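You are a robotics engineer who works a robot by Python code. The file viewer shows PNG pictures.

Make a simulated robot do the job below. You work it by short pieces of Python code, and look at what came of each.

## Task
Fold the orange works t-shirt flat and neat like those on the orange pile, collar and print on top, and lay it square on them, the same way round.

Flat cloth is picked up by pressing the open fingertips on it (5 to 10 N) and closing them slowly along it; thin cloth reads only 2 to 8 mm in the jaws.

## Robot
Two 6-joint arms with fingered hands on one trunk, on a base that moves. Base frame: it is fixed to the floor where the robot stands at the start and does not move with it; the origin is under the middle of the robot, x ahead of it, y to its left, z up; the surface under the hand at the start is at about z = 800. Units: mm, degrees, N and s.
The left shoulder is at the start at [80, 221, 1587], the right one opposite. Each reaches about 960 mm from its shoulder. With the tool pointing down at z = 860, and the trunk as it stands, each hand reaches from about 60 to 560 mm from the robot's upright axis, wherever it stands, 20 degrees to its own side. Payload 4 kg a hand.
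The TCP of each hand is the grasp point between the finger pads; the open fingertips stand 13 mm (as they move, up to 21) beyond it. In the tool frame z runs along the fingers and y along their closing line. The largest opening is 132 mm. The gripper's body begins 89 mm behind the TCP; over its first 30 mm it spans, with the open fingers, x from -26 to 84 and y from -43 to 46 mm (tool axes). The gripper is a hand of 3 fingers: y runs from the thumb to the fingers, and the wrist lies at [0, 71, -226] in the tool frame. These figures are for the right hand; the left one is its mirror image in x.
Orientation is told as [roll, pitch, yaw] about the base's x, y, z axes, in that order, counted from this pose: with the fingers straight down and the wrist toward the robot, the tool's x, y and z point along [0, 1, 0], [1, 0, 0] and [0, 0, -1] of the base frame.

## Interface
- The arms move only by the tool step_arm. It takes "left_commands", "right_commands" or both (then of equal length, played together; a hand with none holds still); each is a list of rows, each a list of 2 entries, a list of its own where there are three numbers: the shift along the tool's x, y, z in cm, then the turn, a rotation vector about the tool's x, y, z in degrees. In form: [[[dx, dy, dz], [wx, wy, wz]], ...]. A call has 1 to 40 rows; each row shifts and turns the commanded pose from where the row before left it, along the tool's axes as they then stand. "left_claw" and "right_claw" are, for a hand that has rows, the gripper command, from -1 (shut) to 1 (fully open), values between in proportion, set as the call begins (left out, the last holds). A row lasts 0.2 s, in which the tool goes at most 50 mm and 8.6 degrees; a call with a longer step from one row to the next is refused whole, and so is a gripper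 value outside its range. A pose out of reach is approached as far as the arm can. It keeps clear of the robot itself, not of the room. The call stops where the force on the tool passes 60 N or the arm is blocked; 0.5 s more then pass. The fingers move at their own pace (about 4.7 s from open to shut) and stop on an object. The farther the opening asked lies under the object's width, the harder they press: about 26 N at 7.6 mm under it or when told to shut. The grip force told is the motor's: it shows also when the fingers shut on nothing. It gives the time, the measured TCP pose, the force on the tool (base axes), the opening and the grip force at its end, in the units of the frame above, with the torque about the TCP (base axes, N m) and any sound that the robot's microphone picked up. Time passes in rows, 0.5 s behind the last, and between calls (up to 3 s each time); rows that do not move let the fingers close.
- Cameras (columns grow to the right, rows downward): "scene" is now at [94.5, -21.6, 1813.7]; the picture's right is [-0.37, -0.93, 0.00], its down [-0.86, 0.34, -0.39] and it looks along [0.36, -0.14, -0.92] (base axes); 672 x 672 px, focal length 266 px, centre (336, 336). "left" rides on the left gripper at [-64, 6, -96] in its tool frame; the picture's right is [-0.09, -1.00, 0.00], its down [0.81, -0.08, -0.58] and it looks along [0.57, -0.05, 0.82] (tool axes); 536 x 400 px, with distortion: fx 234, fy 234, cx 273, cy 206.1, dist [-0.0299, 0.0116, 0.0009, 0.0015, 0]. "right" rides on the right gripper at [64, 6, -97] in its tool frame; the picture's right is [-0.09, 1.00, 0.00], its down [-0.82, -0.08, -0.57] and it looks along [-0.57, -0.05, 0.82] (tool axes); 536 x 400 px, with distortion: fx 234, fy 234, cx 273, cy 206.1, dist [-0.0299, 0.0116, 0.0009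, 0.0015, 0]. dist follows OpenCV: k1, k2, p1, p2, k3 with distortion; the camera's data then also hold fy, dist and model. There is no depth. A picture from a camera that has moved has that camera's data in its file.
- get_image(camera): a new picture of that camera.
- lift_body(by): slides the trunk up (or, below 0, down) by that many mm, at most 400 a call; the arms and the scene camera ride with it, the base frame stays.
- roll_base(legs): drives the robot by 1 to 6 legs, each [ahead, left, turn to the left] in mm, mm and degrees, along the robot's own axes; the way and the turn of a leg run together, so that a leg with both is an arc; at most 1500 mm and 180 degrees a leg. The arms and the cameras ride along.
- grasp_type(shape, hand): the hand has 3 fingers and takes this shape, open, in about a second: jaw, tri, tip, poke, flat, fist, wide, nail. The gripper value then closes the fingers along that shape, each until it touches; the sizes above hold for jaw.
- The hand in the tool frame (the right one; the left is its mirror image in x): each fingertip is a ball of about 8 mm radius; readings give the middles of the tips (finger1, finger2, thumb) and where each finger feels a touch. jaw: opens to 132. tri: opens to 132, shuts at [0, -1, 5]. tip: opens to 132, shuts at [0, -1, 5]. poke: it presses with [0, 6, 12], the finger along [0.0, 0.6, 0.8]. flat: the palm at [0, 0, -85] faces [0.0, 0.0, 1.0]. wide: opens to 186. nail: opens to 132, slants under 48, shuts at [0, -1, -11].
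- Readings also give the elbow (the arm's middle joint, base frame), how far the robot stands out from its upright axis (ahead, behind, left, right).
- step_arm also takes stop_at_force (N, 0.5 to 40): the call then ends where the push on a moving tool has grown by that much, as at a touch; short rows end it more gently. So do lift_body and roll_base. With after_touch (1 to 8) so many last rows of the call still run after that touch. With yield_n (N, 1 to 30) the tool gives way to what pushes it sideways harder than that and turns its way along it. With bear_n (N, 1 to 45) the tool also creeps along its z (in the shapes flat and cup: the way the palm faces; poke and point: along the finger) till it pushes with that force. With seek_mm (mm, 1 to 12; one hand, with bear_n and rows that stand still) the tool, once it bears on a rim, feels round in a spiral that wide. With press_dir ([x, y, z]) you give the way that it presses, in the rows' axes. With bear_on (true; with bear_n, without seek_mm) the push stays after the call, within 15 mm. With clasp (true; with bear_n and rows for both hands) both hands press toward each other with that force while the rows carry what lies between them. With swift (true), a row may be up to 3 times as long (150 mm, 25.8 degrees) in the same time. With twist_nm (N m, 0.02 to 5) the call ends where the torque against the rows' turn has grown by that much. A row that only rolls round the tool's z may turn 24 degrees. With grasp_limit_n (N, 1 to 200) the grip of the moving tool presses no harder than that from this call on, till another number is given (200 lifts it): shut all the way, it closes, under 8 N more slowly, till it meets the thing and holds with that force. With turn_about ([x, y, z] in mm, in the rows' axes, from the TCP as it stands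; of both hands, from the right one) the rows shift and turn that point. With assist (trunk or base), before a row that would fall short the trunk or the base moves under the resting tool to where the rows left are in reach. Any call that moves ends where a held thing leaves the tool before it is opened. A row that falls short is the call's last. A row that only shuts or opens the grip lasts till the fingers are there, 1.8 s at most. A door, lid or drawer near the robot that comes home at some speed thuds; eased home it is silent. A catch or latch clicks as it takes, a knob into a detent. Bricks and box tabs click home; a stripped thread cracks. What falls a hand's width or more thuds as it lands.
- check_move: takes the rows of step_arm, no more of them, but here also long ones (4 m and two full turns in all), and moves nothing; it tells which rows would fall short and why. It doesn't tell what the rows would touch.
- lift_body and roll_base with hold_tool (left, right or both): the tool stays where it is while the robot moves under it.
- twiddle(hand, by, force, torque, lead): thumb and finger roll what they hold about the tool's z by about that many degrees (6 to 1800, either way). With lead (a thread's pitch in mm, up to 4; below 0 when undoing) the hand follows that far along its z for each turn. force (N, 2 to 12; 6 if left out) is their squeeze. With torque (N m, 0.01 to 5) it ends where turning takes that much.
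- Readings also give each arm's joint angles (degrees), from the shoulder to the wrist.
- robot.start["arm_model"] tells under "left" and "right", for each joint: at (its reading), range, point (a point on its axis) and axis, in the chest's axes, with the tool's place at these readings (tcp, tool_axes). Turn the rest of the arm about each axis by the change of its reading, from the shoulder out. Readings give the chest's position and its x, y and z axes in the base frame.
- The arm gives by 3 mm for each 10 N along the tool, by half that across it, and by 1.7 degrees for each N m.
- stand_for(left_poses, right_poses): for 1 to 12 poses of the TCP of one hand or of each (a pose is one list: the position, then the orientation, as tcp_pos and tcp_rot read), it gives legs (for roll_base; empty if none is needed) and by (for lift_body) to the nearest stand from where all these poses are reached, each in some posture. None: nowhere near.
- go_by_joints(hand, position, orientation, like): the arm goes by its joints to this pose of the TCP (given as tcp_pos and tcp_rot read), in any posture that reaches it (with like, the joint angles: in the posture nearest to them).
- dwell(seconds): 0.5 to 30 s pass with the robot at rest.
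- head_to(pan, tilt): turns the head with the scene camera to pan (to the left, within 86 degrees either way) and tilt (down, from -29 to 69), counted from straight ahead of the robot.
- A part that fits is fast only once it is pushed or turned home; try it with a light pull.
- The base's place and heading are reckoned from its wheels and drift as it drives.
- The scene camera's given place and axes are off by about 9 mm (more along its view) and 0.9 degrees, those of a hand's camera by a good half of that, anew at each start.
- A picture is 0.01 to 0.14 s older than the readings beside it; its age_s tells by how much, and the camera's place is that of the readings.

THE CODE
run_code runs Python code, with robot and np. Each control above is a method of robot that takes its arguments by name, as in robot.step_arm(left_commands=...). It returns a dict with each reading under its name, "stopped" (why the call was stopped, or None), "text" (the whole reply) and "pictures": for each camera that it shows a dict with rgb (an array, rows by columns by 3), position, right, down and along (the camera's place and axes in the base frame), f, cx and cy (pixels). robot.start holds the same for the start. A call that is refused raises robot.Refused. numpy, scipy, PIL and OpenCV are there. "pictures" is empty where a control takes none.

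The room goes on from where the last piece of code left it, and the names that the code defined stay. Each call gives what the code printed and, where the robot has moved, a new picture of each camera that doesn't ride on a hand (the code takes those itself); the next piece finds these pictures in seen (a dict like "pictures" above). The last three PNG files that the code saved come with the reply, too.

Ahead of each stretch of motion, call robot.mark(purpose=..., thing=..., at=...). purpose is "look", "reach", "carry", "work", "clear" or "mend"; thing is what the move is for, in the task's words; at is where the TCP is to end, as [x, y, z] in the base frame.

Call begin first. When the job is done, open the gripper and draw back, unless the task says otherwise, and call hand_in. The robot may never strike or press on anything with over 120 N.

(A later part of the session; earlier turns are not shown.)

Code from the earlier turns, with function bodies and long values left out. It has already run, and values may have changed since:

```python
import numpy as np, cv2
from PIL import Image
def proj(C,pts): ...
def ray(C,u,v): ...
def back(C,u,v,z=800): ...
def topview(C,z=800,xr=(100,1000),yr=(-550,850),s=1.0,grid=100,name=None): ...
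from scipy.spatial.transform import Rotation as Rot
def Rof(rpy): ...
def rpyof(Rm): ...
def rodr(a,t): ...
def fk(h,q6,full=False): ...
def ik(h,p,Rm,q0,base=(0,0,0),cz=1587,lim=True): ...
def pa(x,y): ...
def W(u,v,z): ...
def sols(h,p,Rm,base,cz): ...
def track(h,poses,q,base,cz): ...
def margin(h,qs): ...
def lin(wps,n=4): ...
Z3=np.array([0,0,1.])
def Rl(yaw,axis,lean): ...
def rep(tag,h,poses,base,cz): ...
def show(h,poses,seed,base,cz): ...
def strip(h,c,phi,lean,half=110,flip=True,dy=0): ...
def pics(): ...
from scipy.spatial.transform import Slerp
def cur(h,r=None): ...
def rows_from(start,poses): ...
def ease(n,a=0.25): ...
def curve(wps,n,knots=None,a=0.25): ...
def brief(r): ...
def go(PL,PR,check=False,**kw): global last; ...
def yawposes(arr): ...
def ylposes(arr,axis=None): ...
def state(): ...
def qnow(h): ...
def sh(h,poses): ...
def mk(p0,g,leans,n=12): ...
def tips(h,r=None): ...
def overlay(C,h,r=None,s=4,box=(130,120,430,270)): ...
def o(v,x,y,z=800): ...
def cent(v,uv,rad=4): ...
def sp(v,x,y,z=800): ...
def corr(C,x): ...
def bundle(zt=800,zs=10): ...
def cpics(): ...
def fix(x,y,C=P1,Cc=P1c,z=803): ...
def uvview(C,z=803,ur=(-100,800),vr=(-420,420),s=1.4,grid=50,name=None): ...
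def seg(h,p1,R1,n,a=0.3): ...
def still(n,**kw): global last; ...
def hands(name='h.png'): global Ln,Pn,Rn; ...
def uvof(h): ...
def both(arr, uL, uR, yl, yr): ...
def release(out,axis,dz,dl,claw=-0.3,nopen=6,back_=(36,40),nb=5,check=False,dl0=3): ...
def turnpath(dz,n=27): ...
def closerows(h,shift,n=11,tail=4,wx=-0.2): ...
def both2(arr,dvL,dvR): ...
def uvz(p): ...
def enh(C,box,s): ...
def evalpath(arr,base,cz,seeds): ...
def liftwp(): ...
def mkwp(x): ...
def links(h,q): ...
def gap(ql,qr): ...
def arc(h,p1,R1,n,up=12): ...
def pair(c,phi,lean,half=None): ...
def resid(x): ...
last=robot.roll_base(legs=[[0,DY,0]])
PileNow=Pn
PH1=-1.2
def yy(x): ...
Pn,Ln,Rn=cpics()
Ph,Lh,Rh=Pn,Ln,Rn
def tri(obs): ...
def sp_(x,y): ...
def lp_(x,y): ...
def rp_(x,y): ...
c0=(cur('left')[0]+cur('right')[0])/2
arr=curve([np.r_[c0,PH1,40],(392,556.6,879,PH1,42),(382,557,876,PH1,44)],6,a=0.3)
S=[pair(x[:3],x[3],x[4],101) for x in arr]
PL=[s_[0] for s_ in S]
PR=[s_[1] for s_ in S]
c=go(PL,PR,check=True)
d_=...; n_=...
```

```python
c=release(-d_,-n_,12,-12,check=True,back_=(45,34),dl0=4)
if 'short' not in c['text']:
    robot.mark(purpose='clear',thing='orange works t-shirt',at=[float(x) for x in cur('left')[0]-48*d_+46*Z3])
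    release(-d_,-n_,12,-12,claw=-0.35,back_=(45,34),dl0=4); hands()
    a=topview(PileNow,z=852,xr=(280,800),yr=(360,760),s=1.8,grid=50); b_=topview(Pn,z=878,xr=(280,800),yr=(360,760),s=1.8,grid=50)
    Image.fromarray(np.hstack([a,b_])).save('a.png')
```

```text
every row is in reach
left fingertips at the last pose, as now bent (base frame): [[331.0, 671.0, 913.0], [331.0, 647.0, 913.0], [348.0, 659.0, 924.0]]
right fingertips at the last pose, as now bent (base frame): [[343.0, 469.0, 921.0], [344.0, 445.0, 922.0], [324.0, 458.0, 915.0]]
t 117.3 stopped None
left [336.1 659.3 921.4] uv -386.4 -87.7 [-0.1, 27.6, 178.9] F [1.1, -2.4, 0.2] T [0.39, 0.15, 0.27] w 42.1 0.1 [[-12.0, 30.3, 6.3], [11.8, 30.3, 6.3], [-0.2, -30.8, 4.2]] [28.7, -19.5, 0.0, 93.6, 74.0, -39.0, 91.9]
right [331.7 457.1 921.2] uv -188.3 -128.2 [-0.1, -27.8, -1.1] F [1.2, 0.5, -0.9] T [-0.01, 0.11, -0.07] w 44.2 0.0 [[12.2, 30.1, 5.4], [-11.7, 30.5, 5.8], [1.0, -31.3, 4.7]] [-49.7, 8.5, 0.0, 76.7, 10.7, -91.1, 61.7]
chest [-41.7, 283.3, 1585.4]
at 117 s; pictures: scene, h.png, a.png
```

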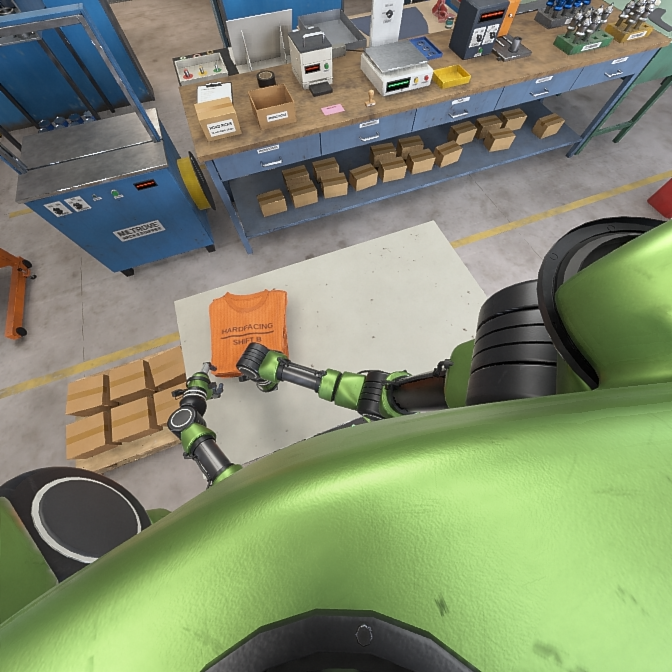

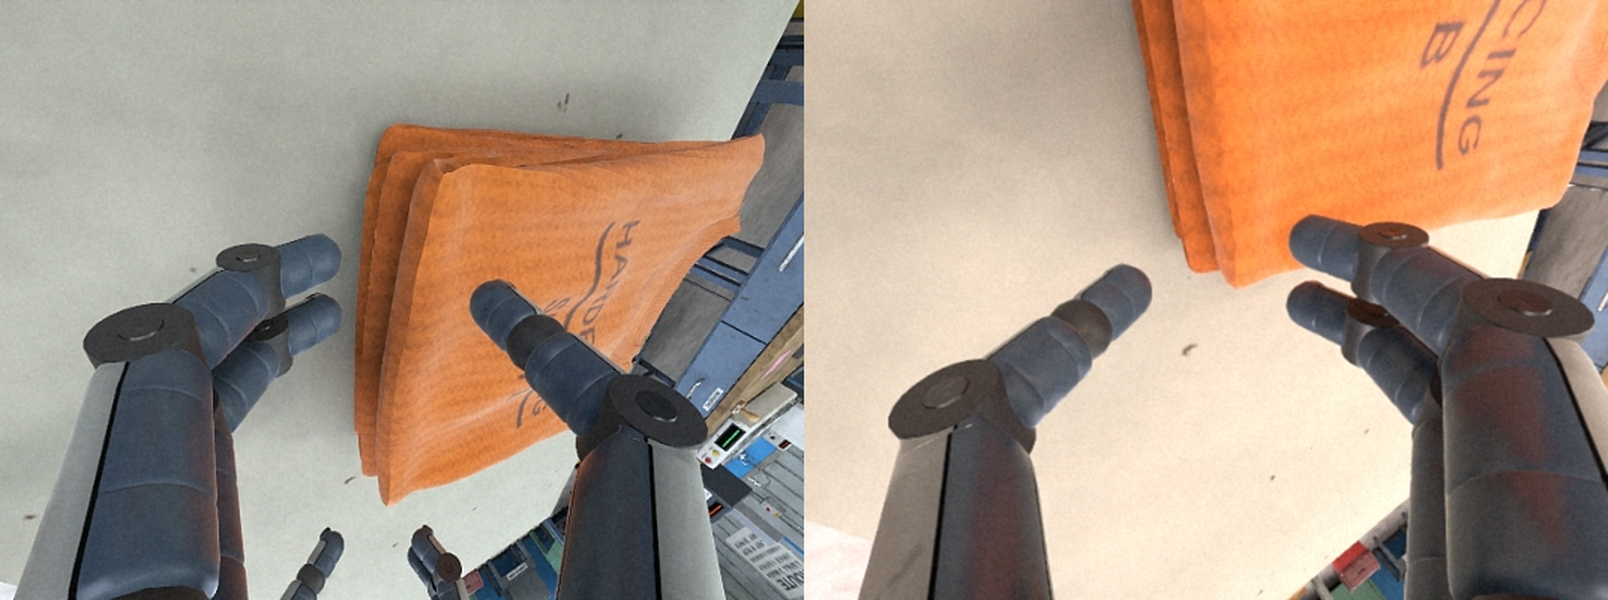

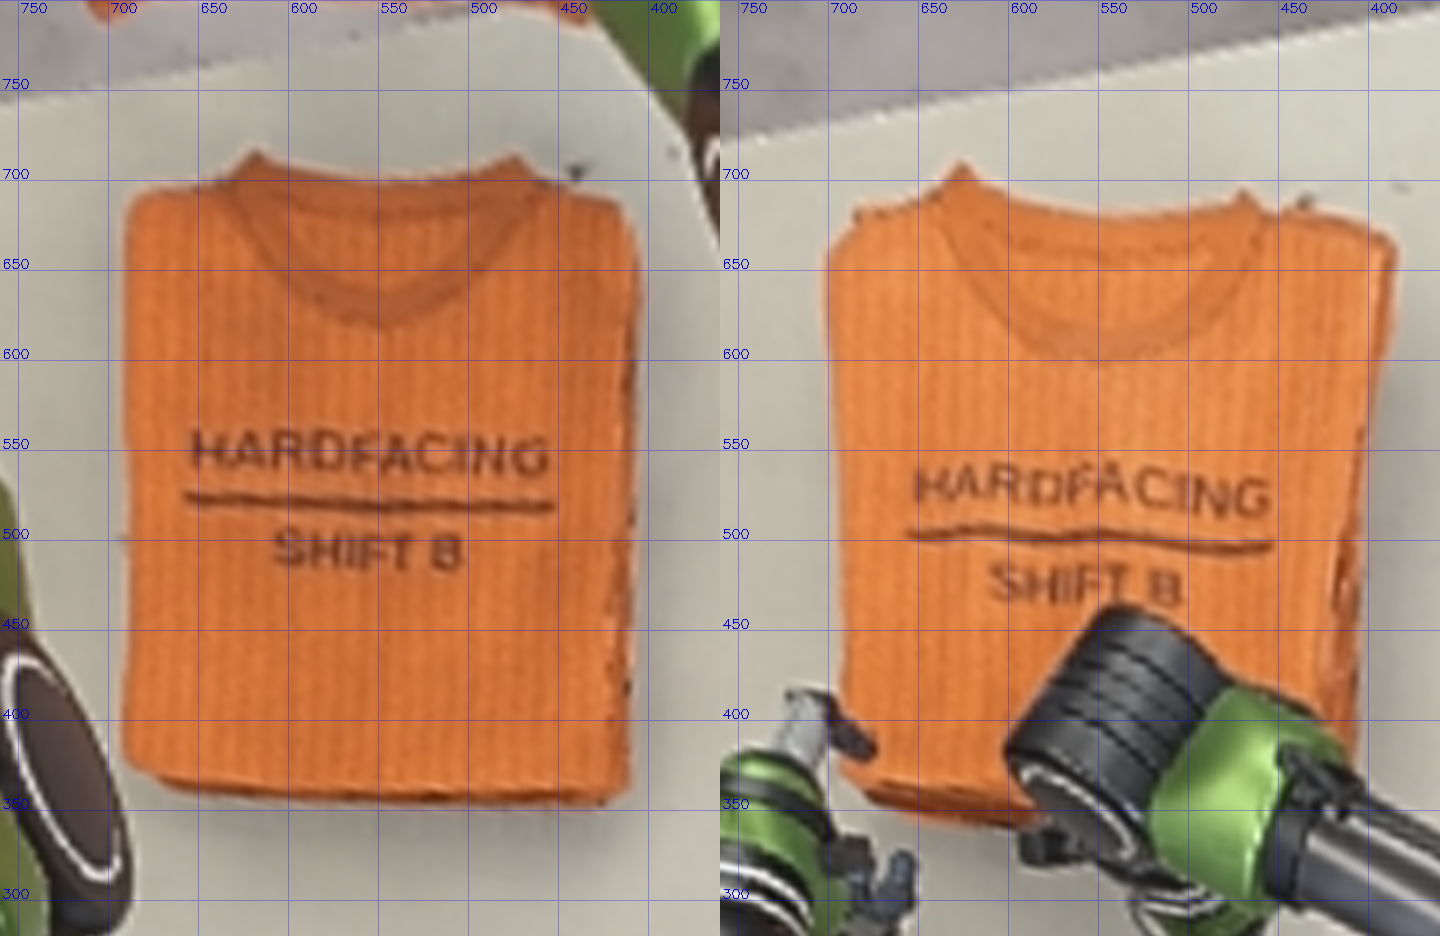

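```python
Pf,Lf,Rf=Pn,Ln,Rn
Image.fromarray(Pf['rgb']).crop((190,275,310,395)).resize((1200,1200),Image.BICUBIC).save('a.png')
Image.fromarray(Lf['rgb']).crop((220,70,520,350)).resize((1500,1400),Image.BICUBIC).save('l.png')
Image.fromarray(Rf['rgb']).crop((200,0,536,220)).resize((1680,1100),Image.BICUBIC).save('r.png')
```

```text
at 117 s; pictures: a.png, l.png, r.png
```

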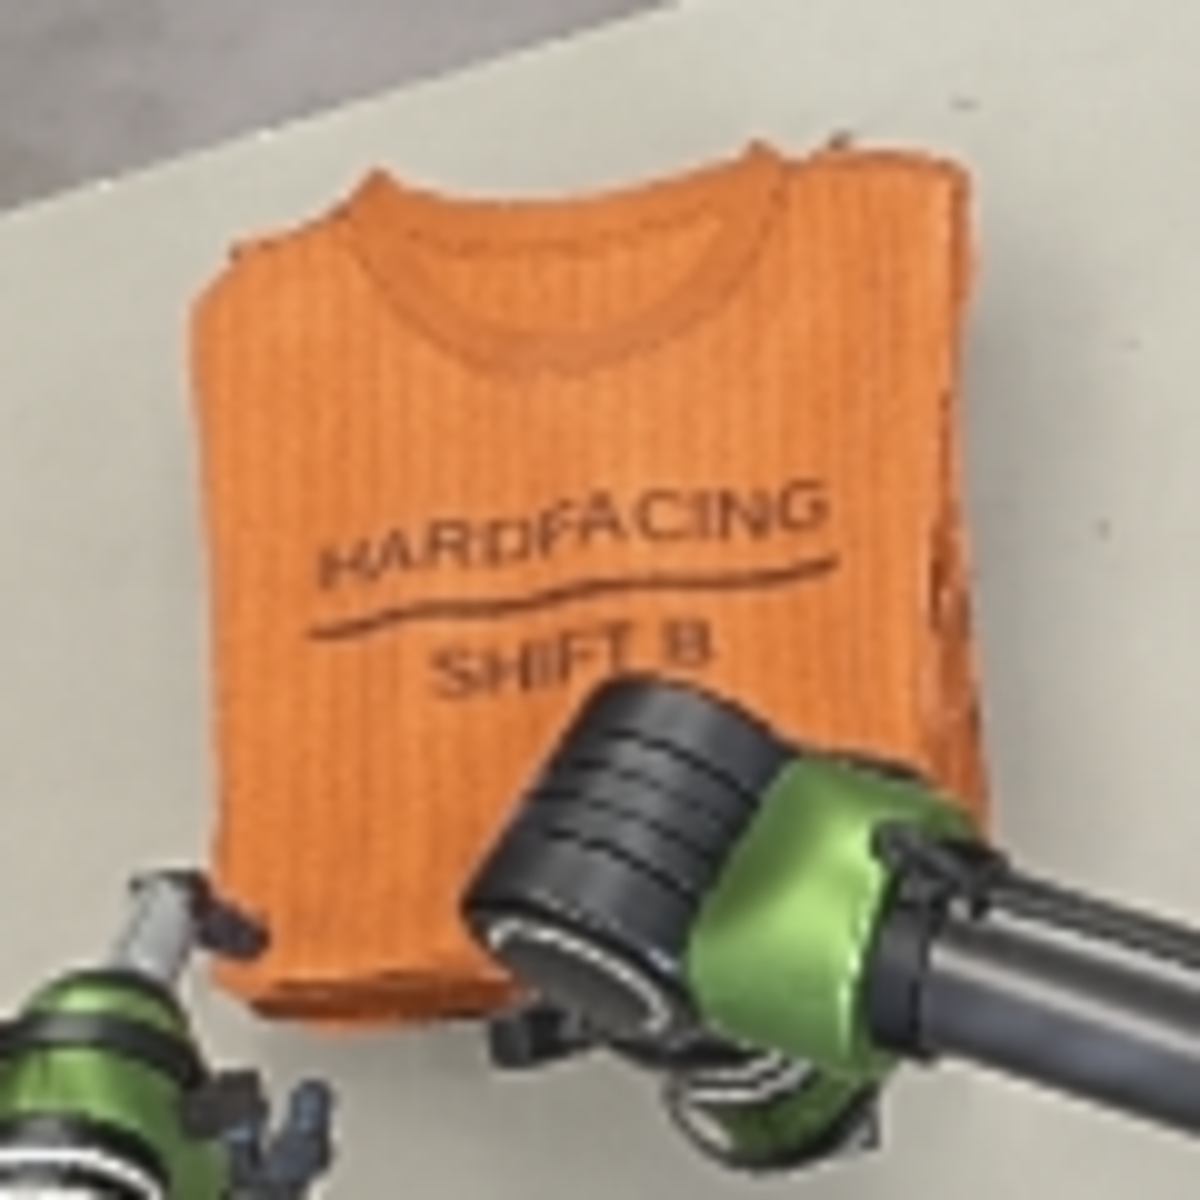

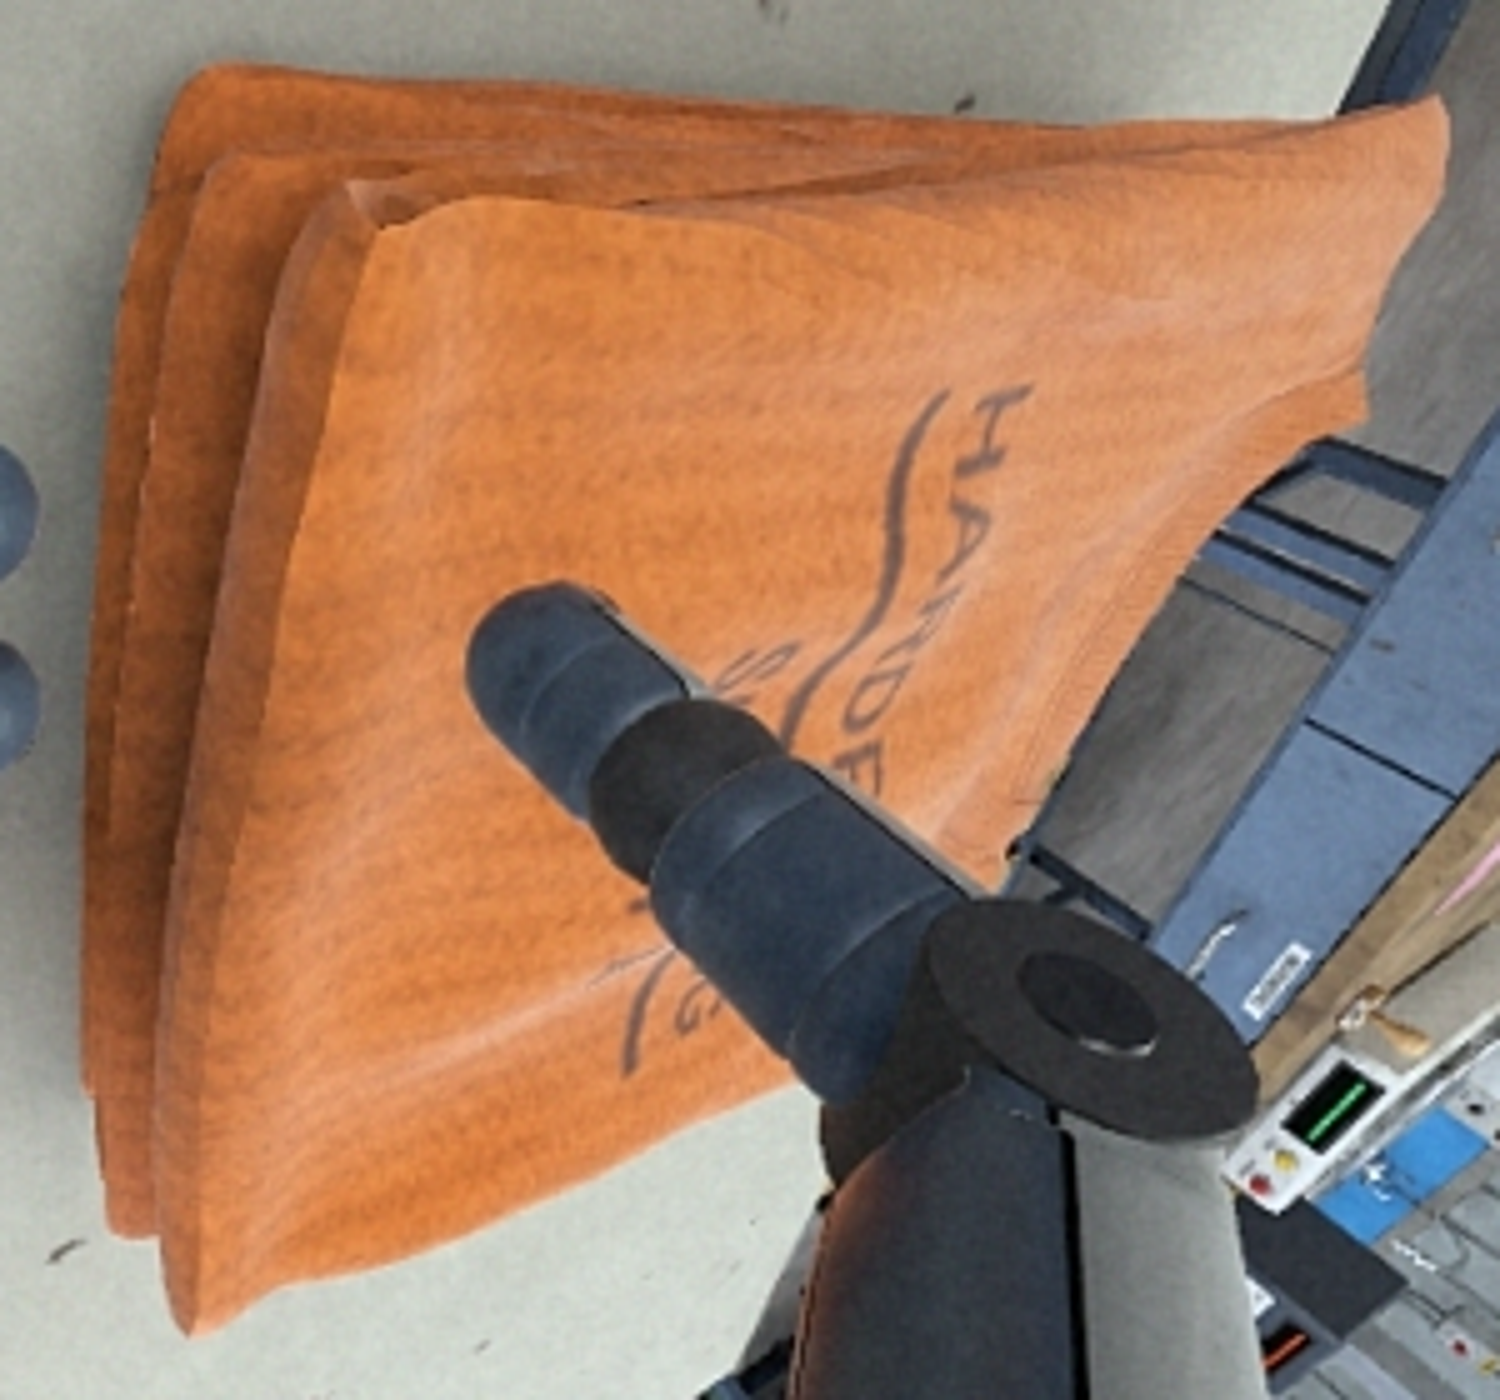

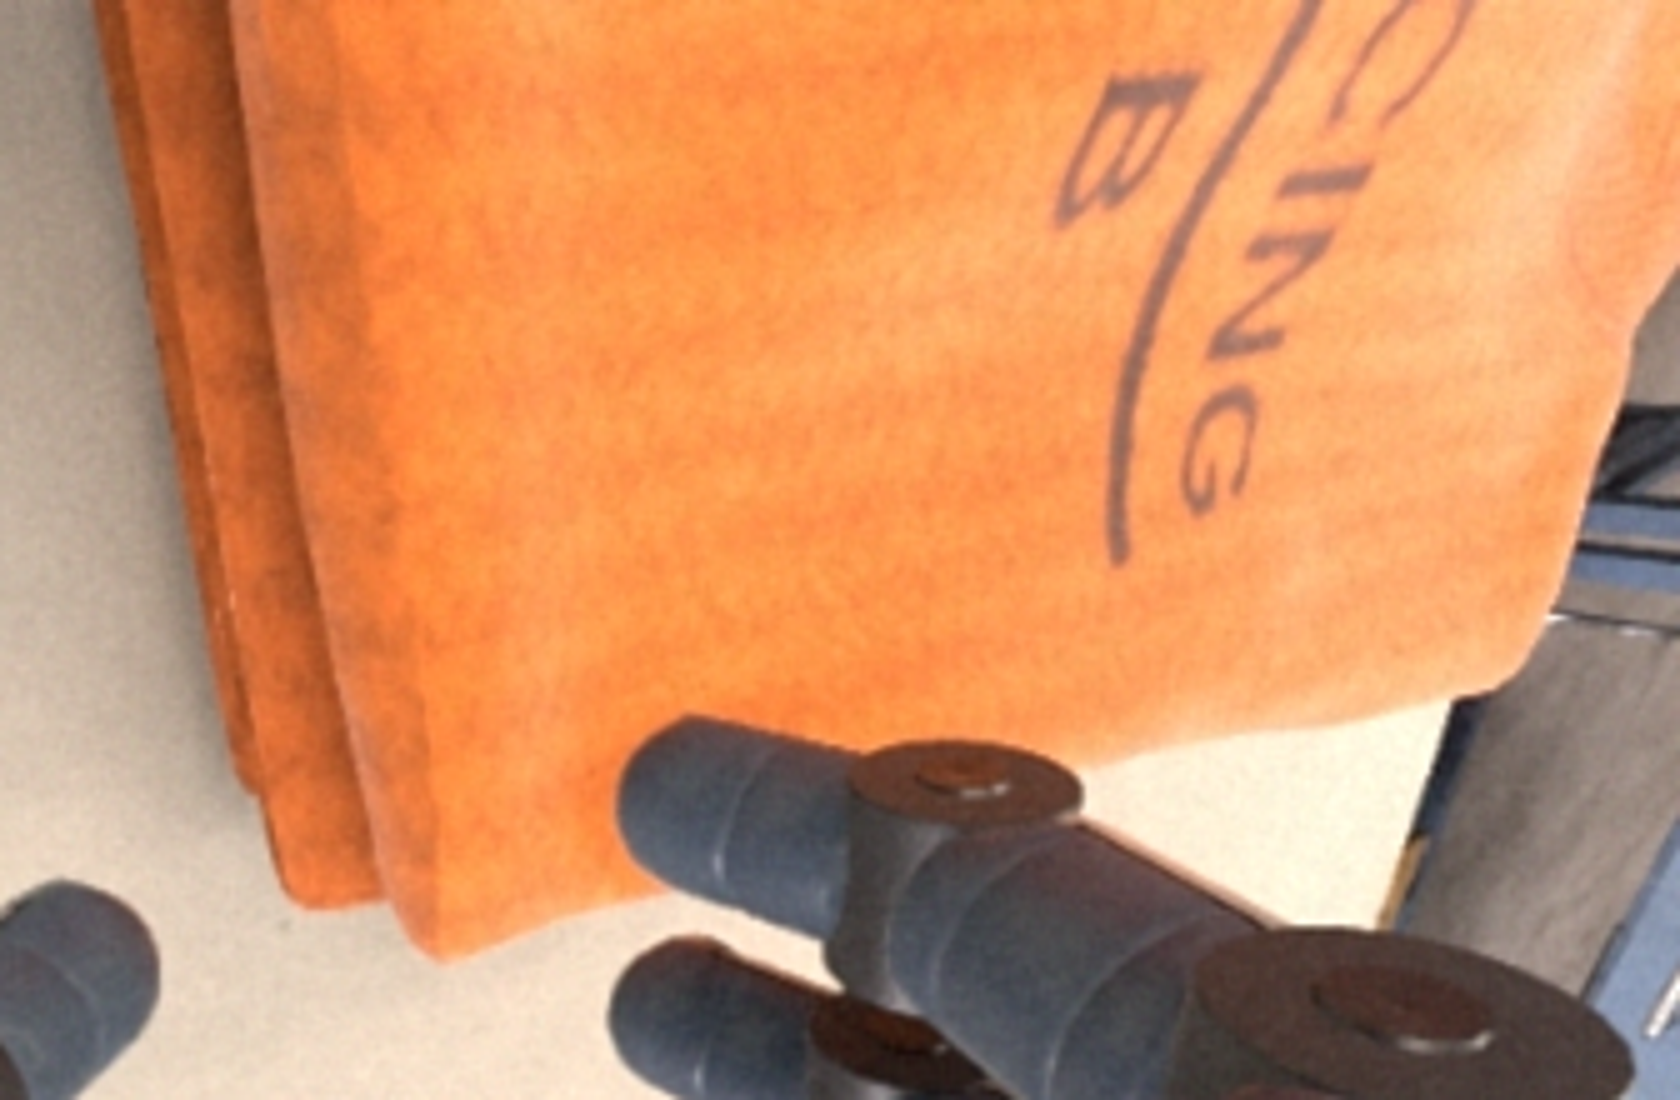

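```python
def sp_(x,y): return (Pf,190+(x+.5)/10-.5,275+(y+.5)/10-.5)
def lp_(x,y): return (Lf,220+(x+.5)/5-.5,70+(y+.5)/5-.5)
def rp_(x,y): return (Rf,200+(x+.5)/5-.5,(y+.5)/5-.5)
print('line L',tri([sp_(308,636),lp_(945,392)]))
print('line R',tri([sp_(836,562),rp_(1117,567),lp_(627,1078)]))
print('collar L',tri([sp_(378,170),lp_(1368,420)]))
print('corner L',tri([sp_(197,300),lp_(1440,98)]))
print('corner R',tri([sp_(950,165),rp_(1515,678)]))
print('fold R',tri([lp_(190,1337),rp_(440,963)]))
print('pile top near R',tri([lp_(115,1235),rp_(300,910)]))
print('fold L',tri([sp_(222,975),lp_(350,182)]))
print('pile top near L',[back(*lp_(232,157),z=z).round(0) for z in (845,852,858)])
```

```text
line L (array([500. , 654.4, 882.8]), [array([0.1, 0.1]), array([ 0.7, -0.3])])
line R (array([493.1, 452.1, 881.9]), [array([0.2, 0.4]), array([-1.1,  0.1]), array([1.8, 0. ])])
collar L (array([706.1, 623.6, 882.1]), [array([0., 0.]), array([0., 0.])])
corner L (array([665.2, 702.7, 870.6]), [array([-0., -0.]), array([-0.1,  0.1])])
corner R (array([663.2, 390.1, 884.9]), [array([-0., -0.]), array([-0.1,  0. ])])
fold R (array([357. , 426.5, 881.8]), [array([0.9, 0. ]), array([-1.5,  0.2])])
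pile top near R (array([351. , 421.3, 846.6]), [array([ 0.6, -0. ]), array([-0.9,  0.2])])
fold L (array([373.5, 692. , 871. ]), [array([0.3, 0.4]), array([ 2.5, -0.8])])
pile top near L [array([368., 689., 845.]), array([364., 691., 852.]), array([361., 692., 858.])]
at 117 s; pictures: none, as the robot has not moved
```

```python
gl=np.array([360,770,1020.]); gr=np.array([360,210,1010.])
def out(h,g,R1,n=10):
    p0,R0_=cur(h); s_=Slerp([0,1],Rot.from_matrix([R0_,R1])); e=np.clip(ease(n,0.3),0,1)
    return [(np.r_[p0[:2]+(g[:2]-p0[:2])*t**1.2,p0[2]+(g[2]-p0[2])*t**0.85],s_(t).as_matrix()) for t in e]
PL=out('left',gl,Rl(PH1+180,-n_,24)); PR=out('right',gr,Rl(PH1,-n_,52))
sh('left',PL[::3]); sh('right',PR[::3])
c=go(PL,PR,check=True)
if 'short' not in c['text']:
    robot.mark(purpose='clear',thing='orange works t-shirt',at=[float(x) for x in gl])
    go(PL,PR,left_claw=1,right_claw=1); hands()
    a=topview(PileNow,z=852,xr=(280,800),yr=(360,760),s=1.8,grid=50); b_=topview(Pn,z=880,xr=(280,800),yr=(360,760),s=1.8,grid=50)
    Image.fromarray(np.hstack([a,b_])).save('a.png')
    Image.fromarray(Ln['rgb']).resize((1608,1200),Image.BICUBIC).save('l.png')
```

```text
[336. 661. 926.] [ 29. -20.  94.  73. -39.  93.] 0
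    [343. 691. 962.] [ 33. -18. 100.  64. -46. 103.] 0
    [ 354.  742. 1002.] [ 38. -12. 102.  58. -55. 110.] 0
    [ 360.  770. 1020.] [ 40.  -8. 102.  56. -59. 113.] 0
    [332. 454. 925.] [-50.   8.  78.  10. -91.  62.] 0
    [340. 385. 958.] [-48.  -4.  96.   3. -94.  60.] 0
    [353. 272. 994.] [-40. -21. 113.  -5. -89.  52.] 0
    [ 360.  210. 1010.] [-31. -29. 119.  -8. -82.  43.] 0
every row is in reach
left fingertips at the last pose, as now bent (base frame): [[335.0, 782.0, 1002.0], [335.0, 758.0, 1002.0], [390.0, 769.0, 1029.0]]
right fingertips at the last pose, as now bent (base frame): [[382.0, 222.0, 1031.0], [382.0, 198.0, 1031.0], [344.0, 211.0, 984.0]]
t 120.0 stopped None
left [ 359.9  769.4 1019.8] uv -490.5 -44.6 [0.0, 24.1, 178.9] F [0.1, -2.0, 0.7] T [0.31, 0.07, 0.2] w 131.7 0.0 [[-11.5, 74.7, 6.1], [11.8, 74.3, 5.9], [-0.3, -75.3, 5.1]] [39.6, -7.5, 0.0, 102.0, 56.0, -58.7, 113.3]
right [ 360.   209.5 1011. ] uv 60.4 -144.6 [-0.2, -52.3, -1.3] F [0.4, 0.3, -1.4] T [0.06, -0.16, -0.07] w 131.7 0.1 [[11.7, 74.0, 5.5], [-12.0, 74.6, 5.9], [0.2, -74.3, 3.5]] [-30.9, -28.6, 0.0, 119.5, -8.6, -82.0, 44.1]
chest [-41.9, 282.6, 1585.4]
at 120 s; pictures: scene, h.png, a.png, l.png
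```

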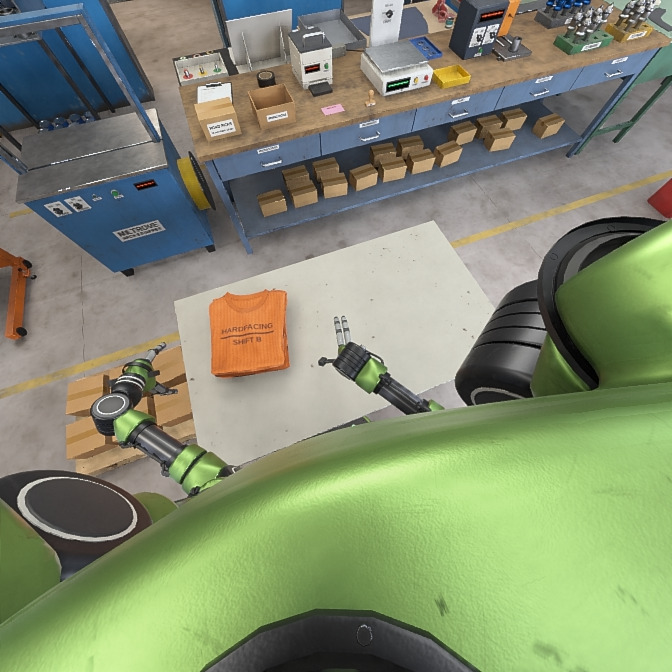

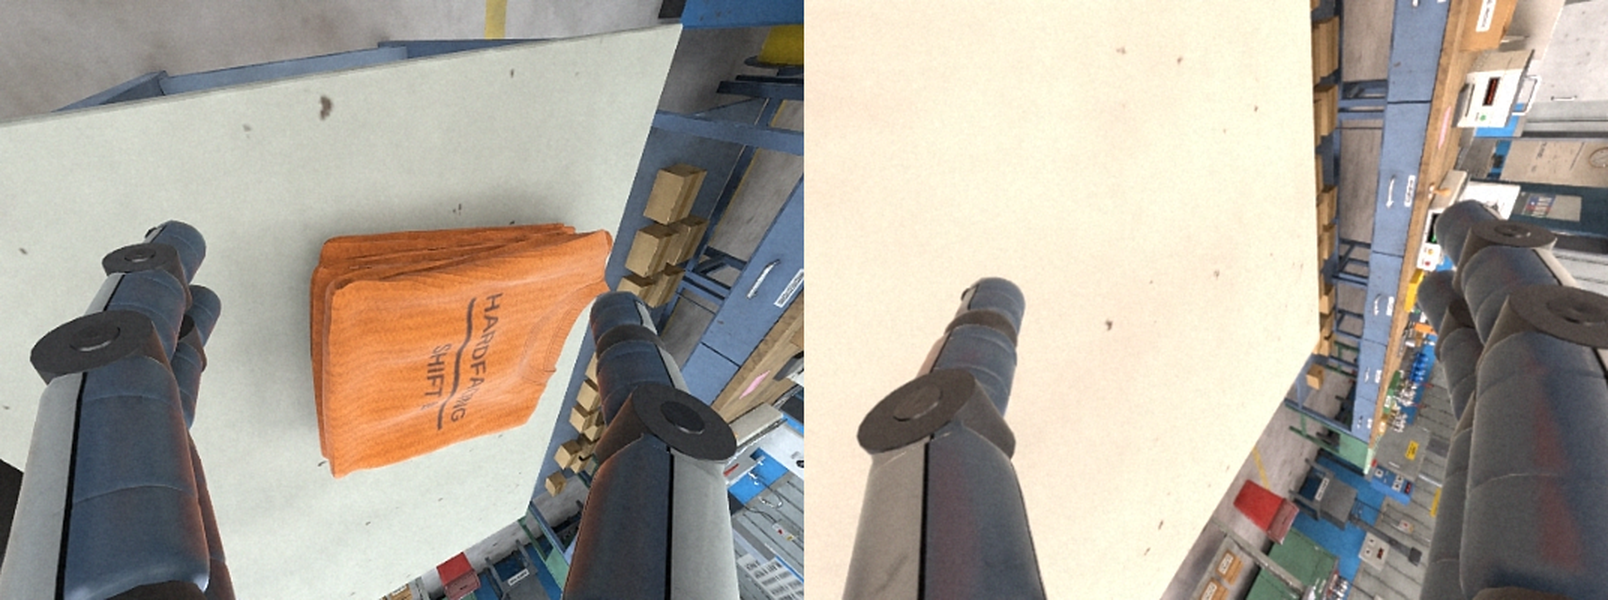

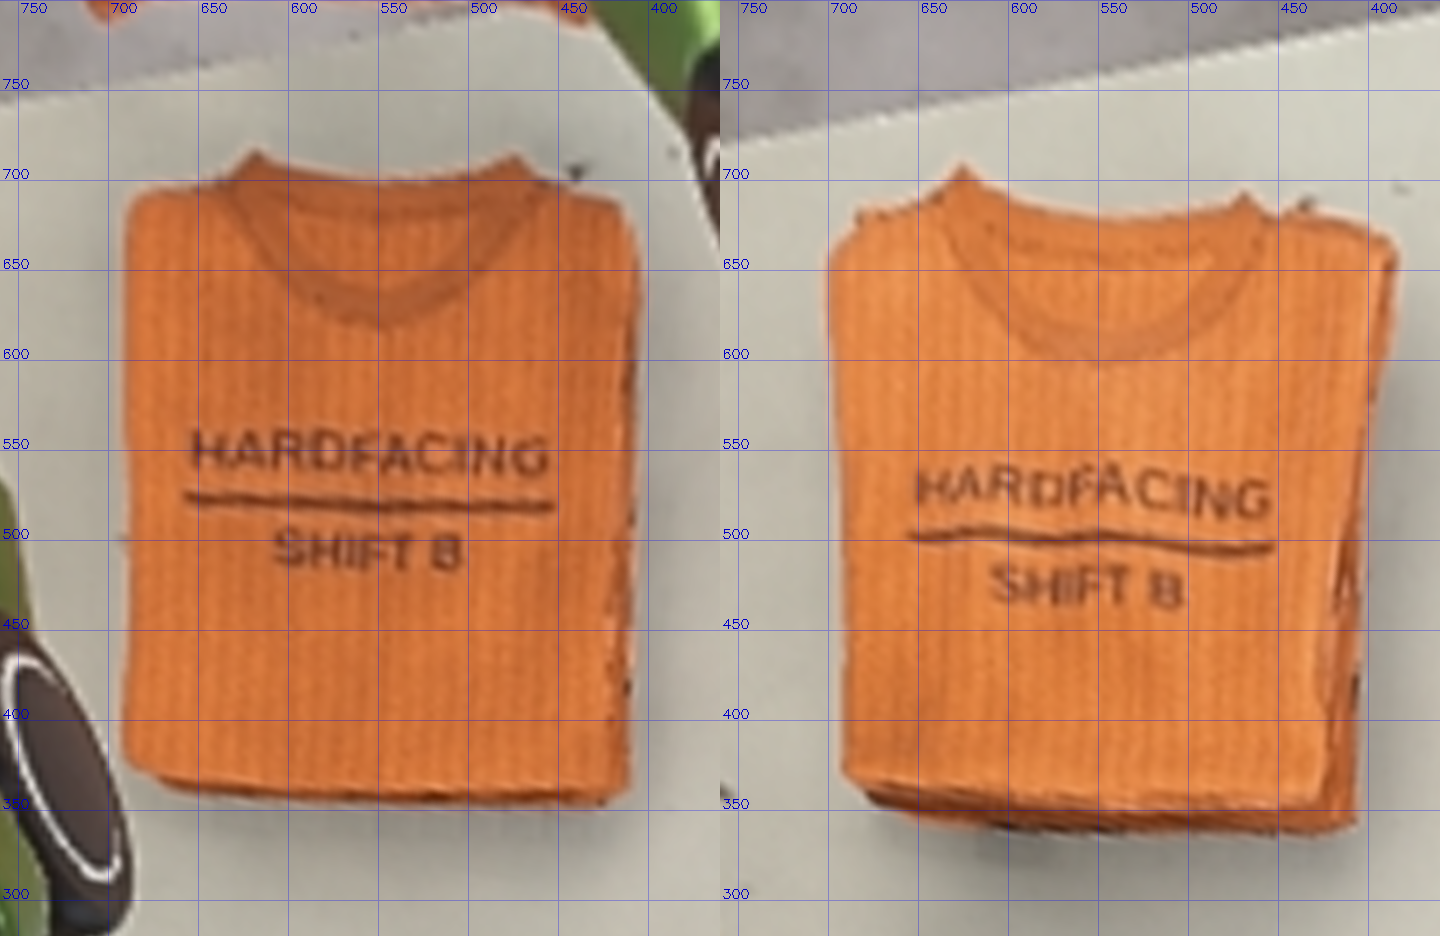

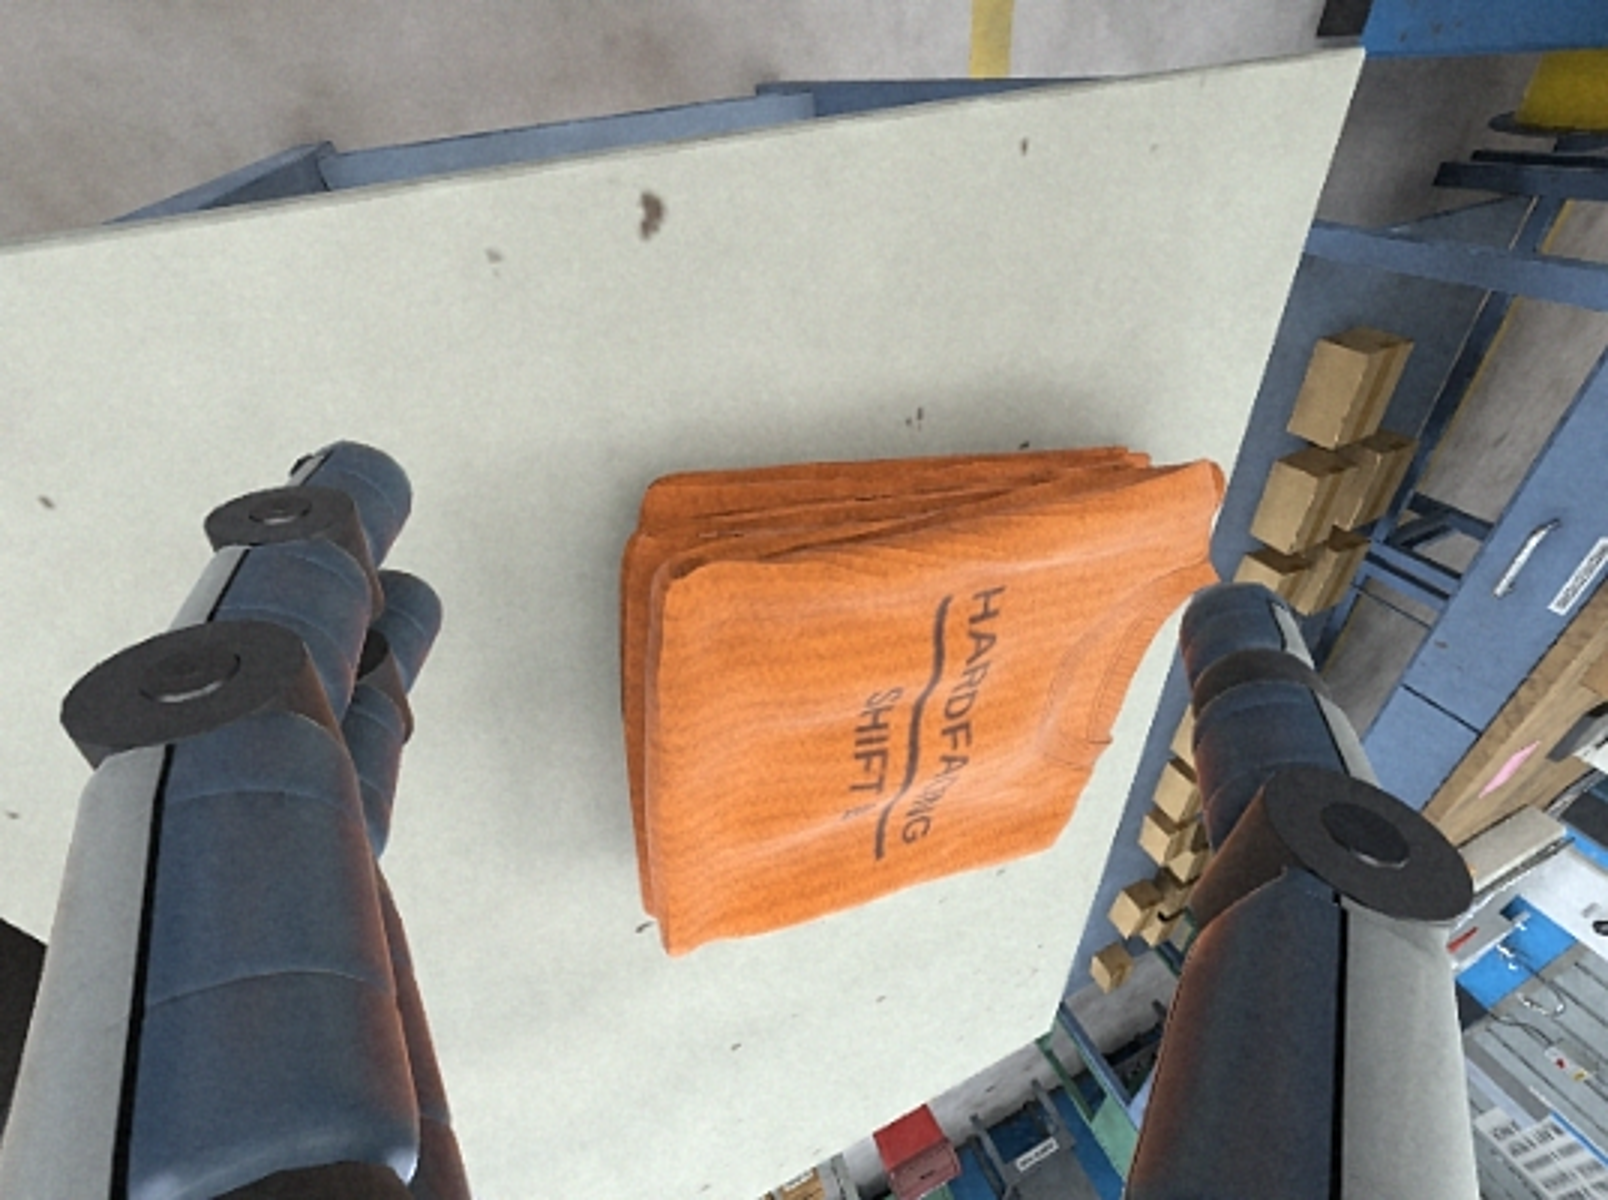

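```python
print('pile bottom corner before',back(Lh,243/1.5,138/1.5,812).round(0),'after release',back(Lf,220+205/5,70+68/5,812).round(0),'now',back(Ln,655/3,480/3,812).round(0))
print('pile top corner before',back(Lh,262/1.5,187/1.5,848).round(0),'after release',back(Lf,220+225/5,70+160/5,848).round(0))
print('table spot before',back(Lh,474/1.5,93/1.5,801).round(0),'after',back(Lf,563/1.5,102/1.5,801).round(0),'now',back(Ln,918/3,418/3,801).round(0))
# height along the printed line, from head and left cameras
def dark(C,X):
    g=cv2.GaussianBlur(C['rgb'][...,0].astype(np.float32),(0,0),0.6); uv=proj(C,X).astype(np.float32)
    return cv2.remap(g,uv[...,0],uv[...,1],cv2.INTER_CUBIC)
zz=[]
for y in range(460,651,15):
    Xg,Zg=np.meshgrid(np.arange(487,513,0.5),np.arange(868,902,0.5)); X=np.stack([Xg,np.full_like(Xg,y),Zg],-1)
    s_=dark(Pn,X)+dark(Ln,X); i=np.unravel_index(s_.argmin(),s_.shape); zz.append((y,float(Xg[i]),float(Zg[i])))
print(zz)
```

```text
pile bottom corner before [384. 695. 812.] after release [379. 696. 812.] now [378. 698. 812.]
pile top corner before [376. 689. 848.] after release [366. 689. 848.]
table spot before [519. 710. 801.] after [519. 711. 801.] now [521. 712. 801.]
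[(460, 498.0, 868.0), (475, 497.5, 868.0), (490, 497.0, 871.0), (505, 489.0, 901.5), (520, 503.5, 876.0), (535, 505.0, 873.5), (550, 503.5, 874.5), (565, 506.5, 868.0), (580, 500.0, 876.0), (595, 503.0, 878.0), (610, 510.0, 870.5), (625, 507.0, 871.0), (640, 505.0, 872.5)]
at 120 s; pictures: none, as the robot has not moved
```

Request:
hand_in()

```text
Handed in.
```

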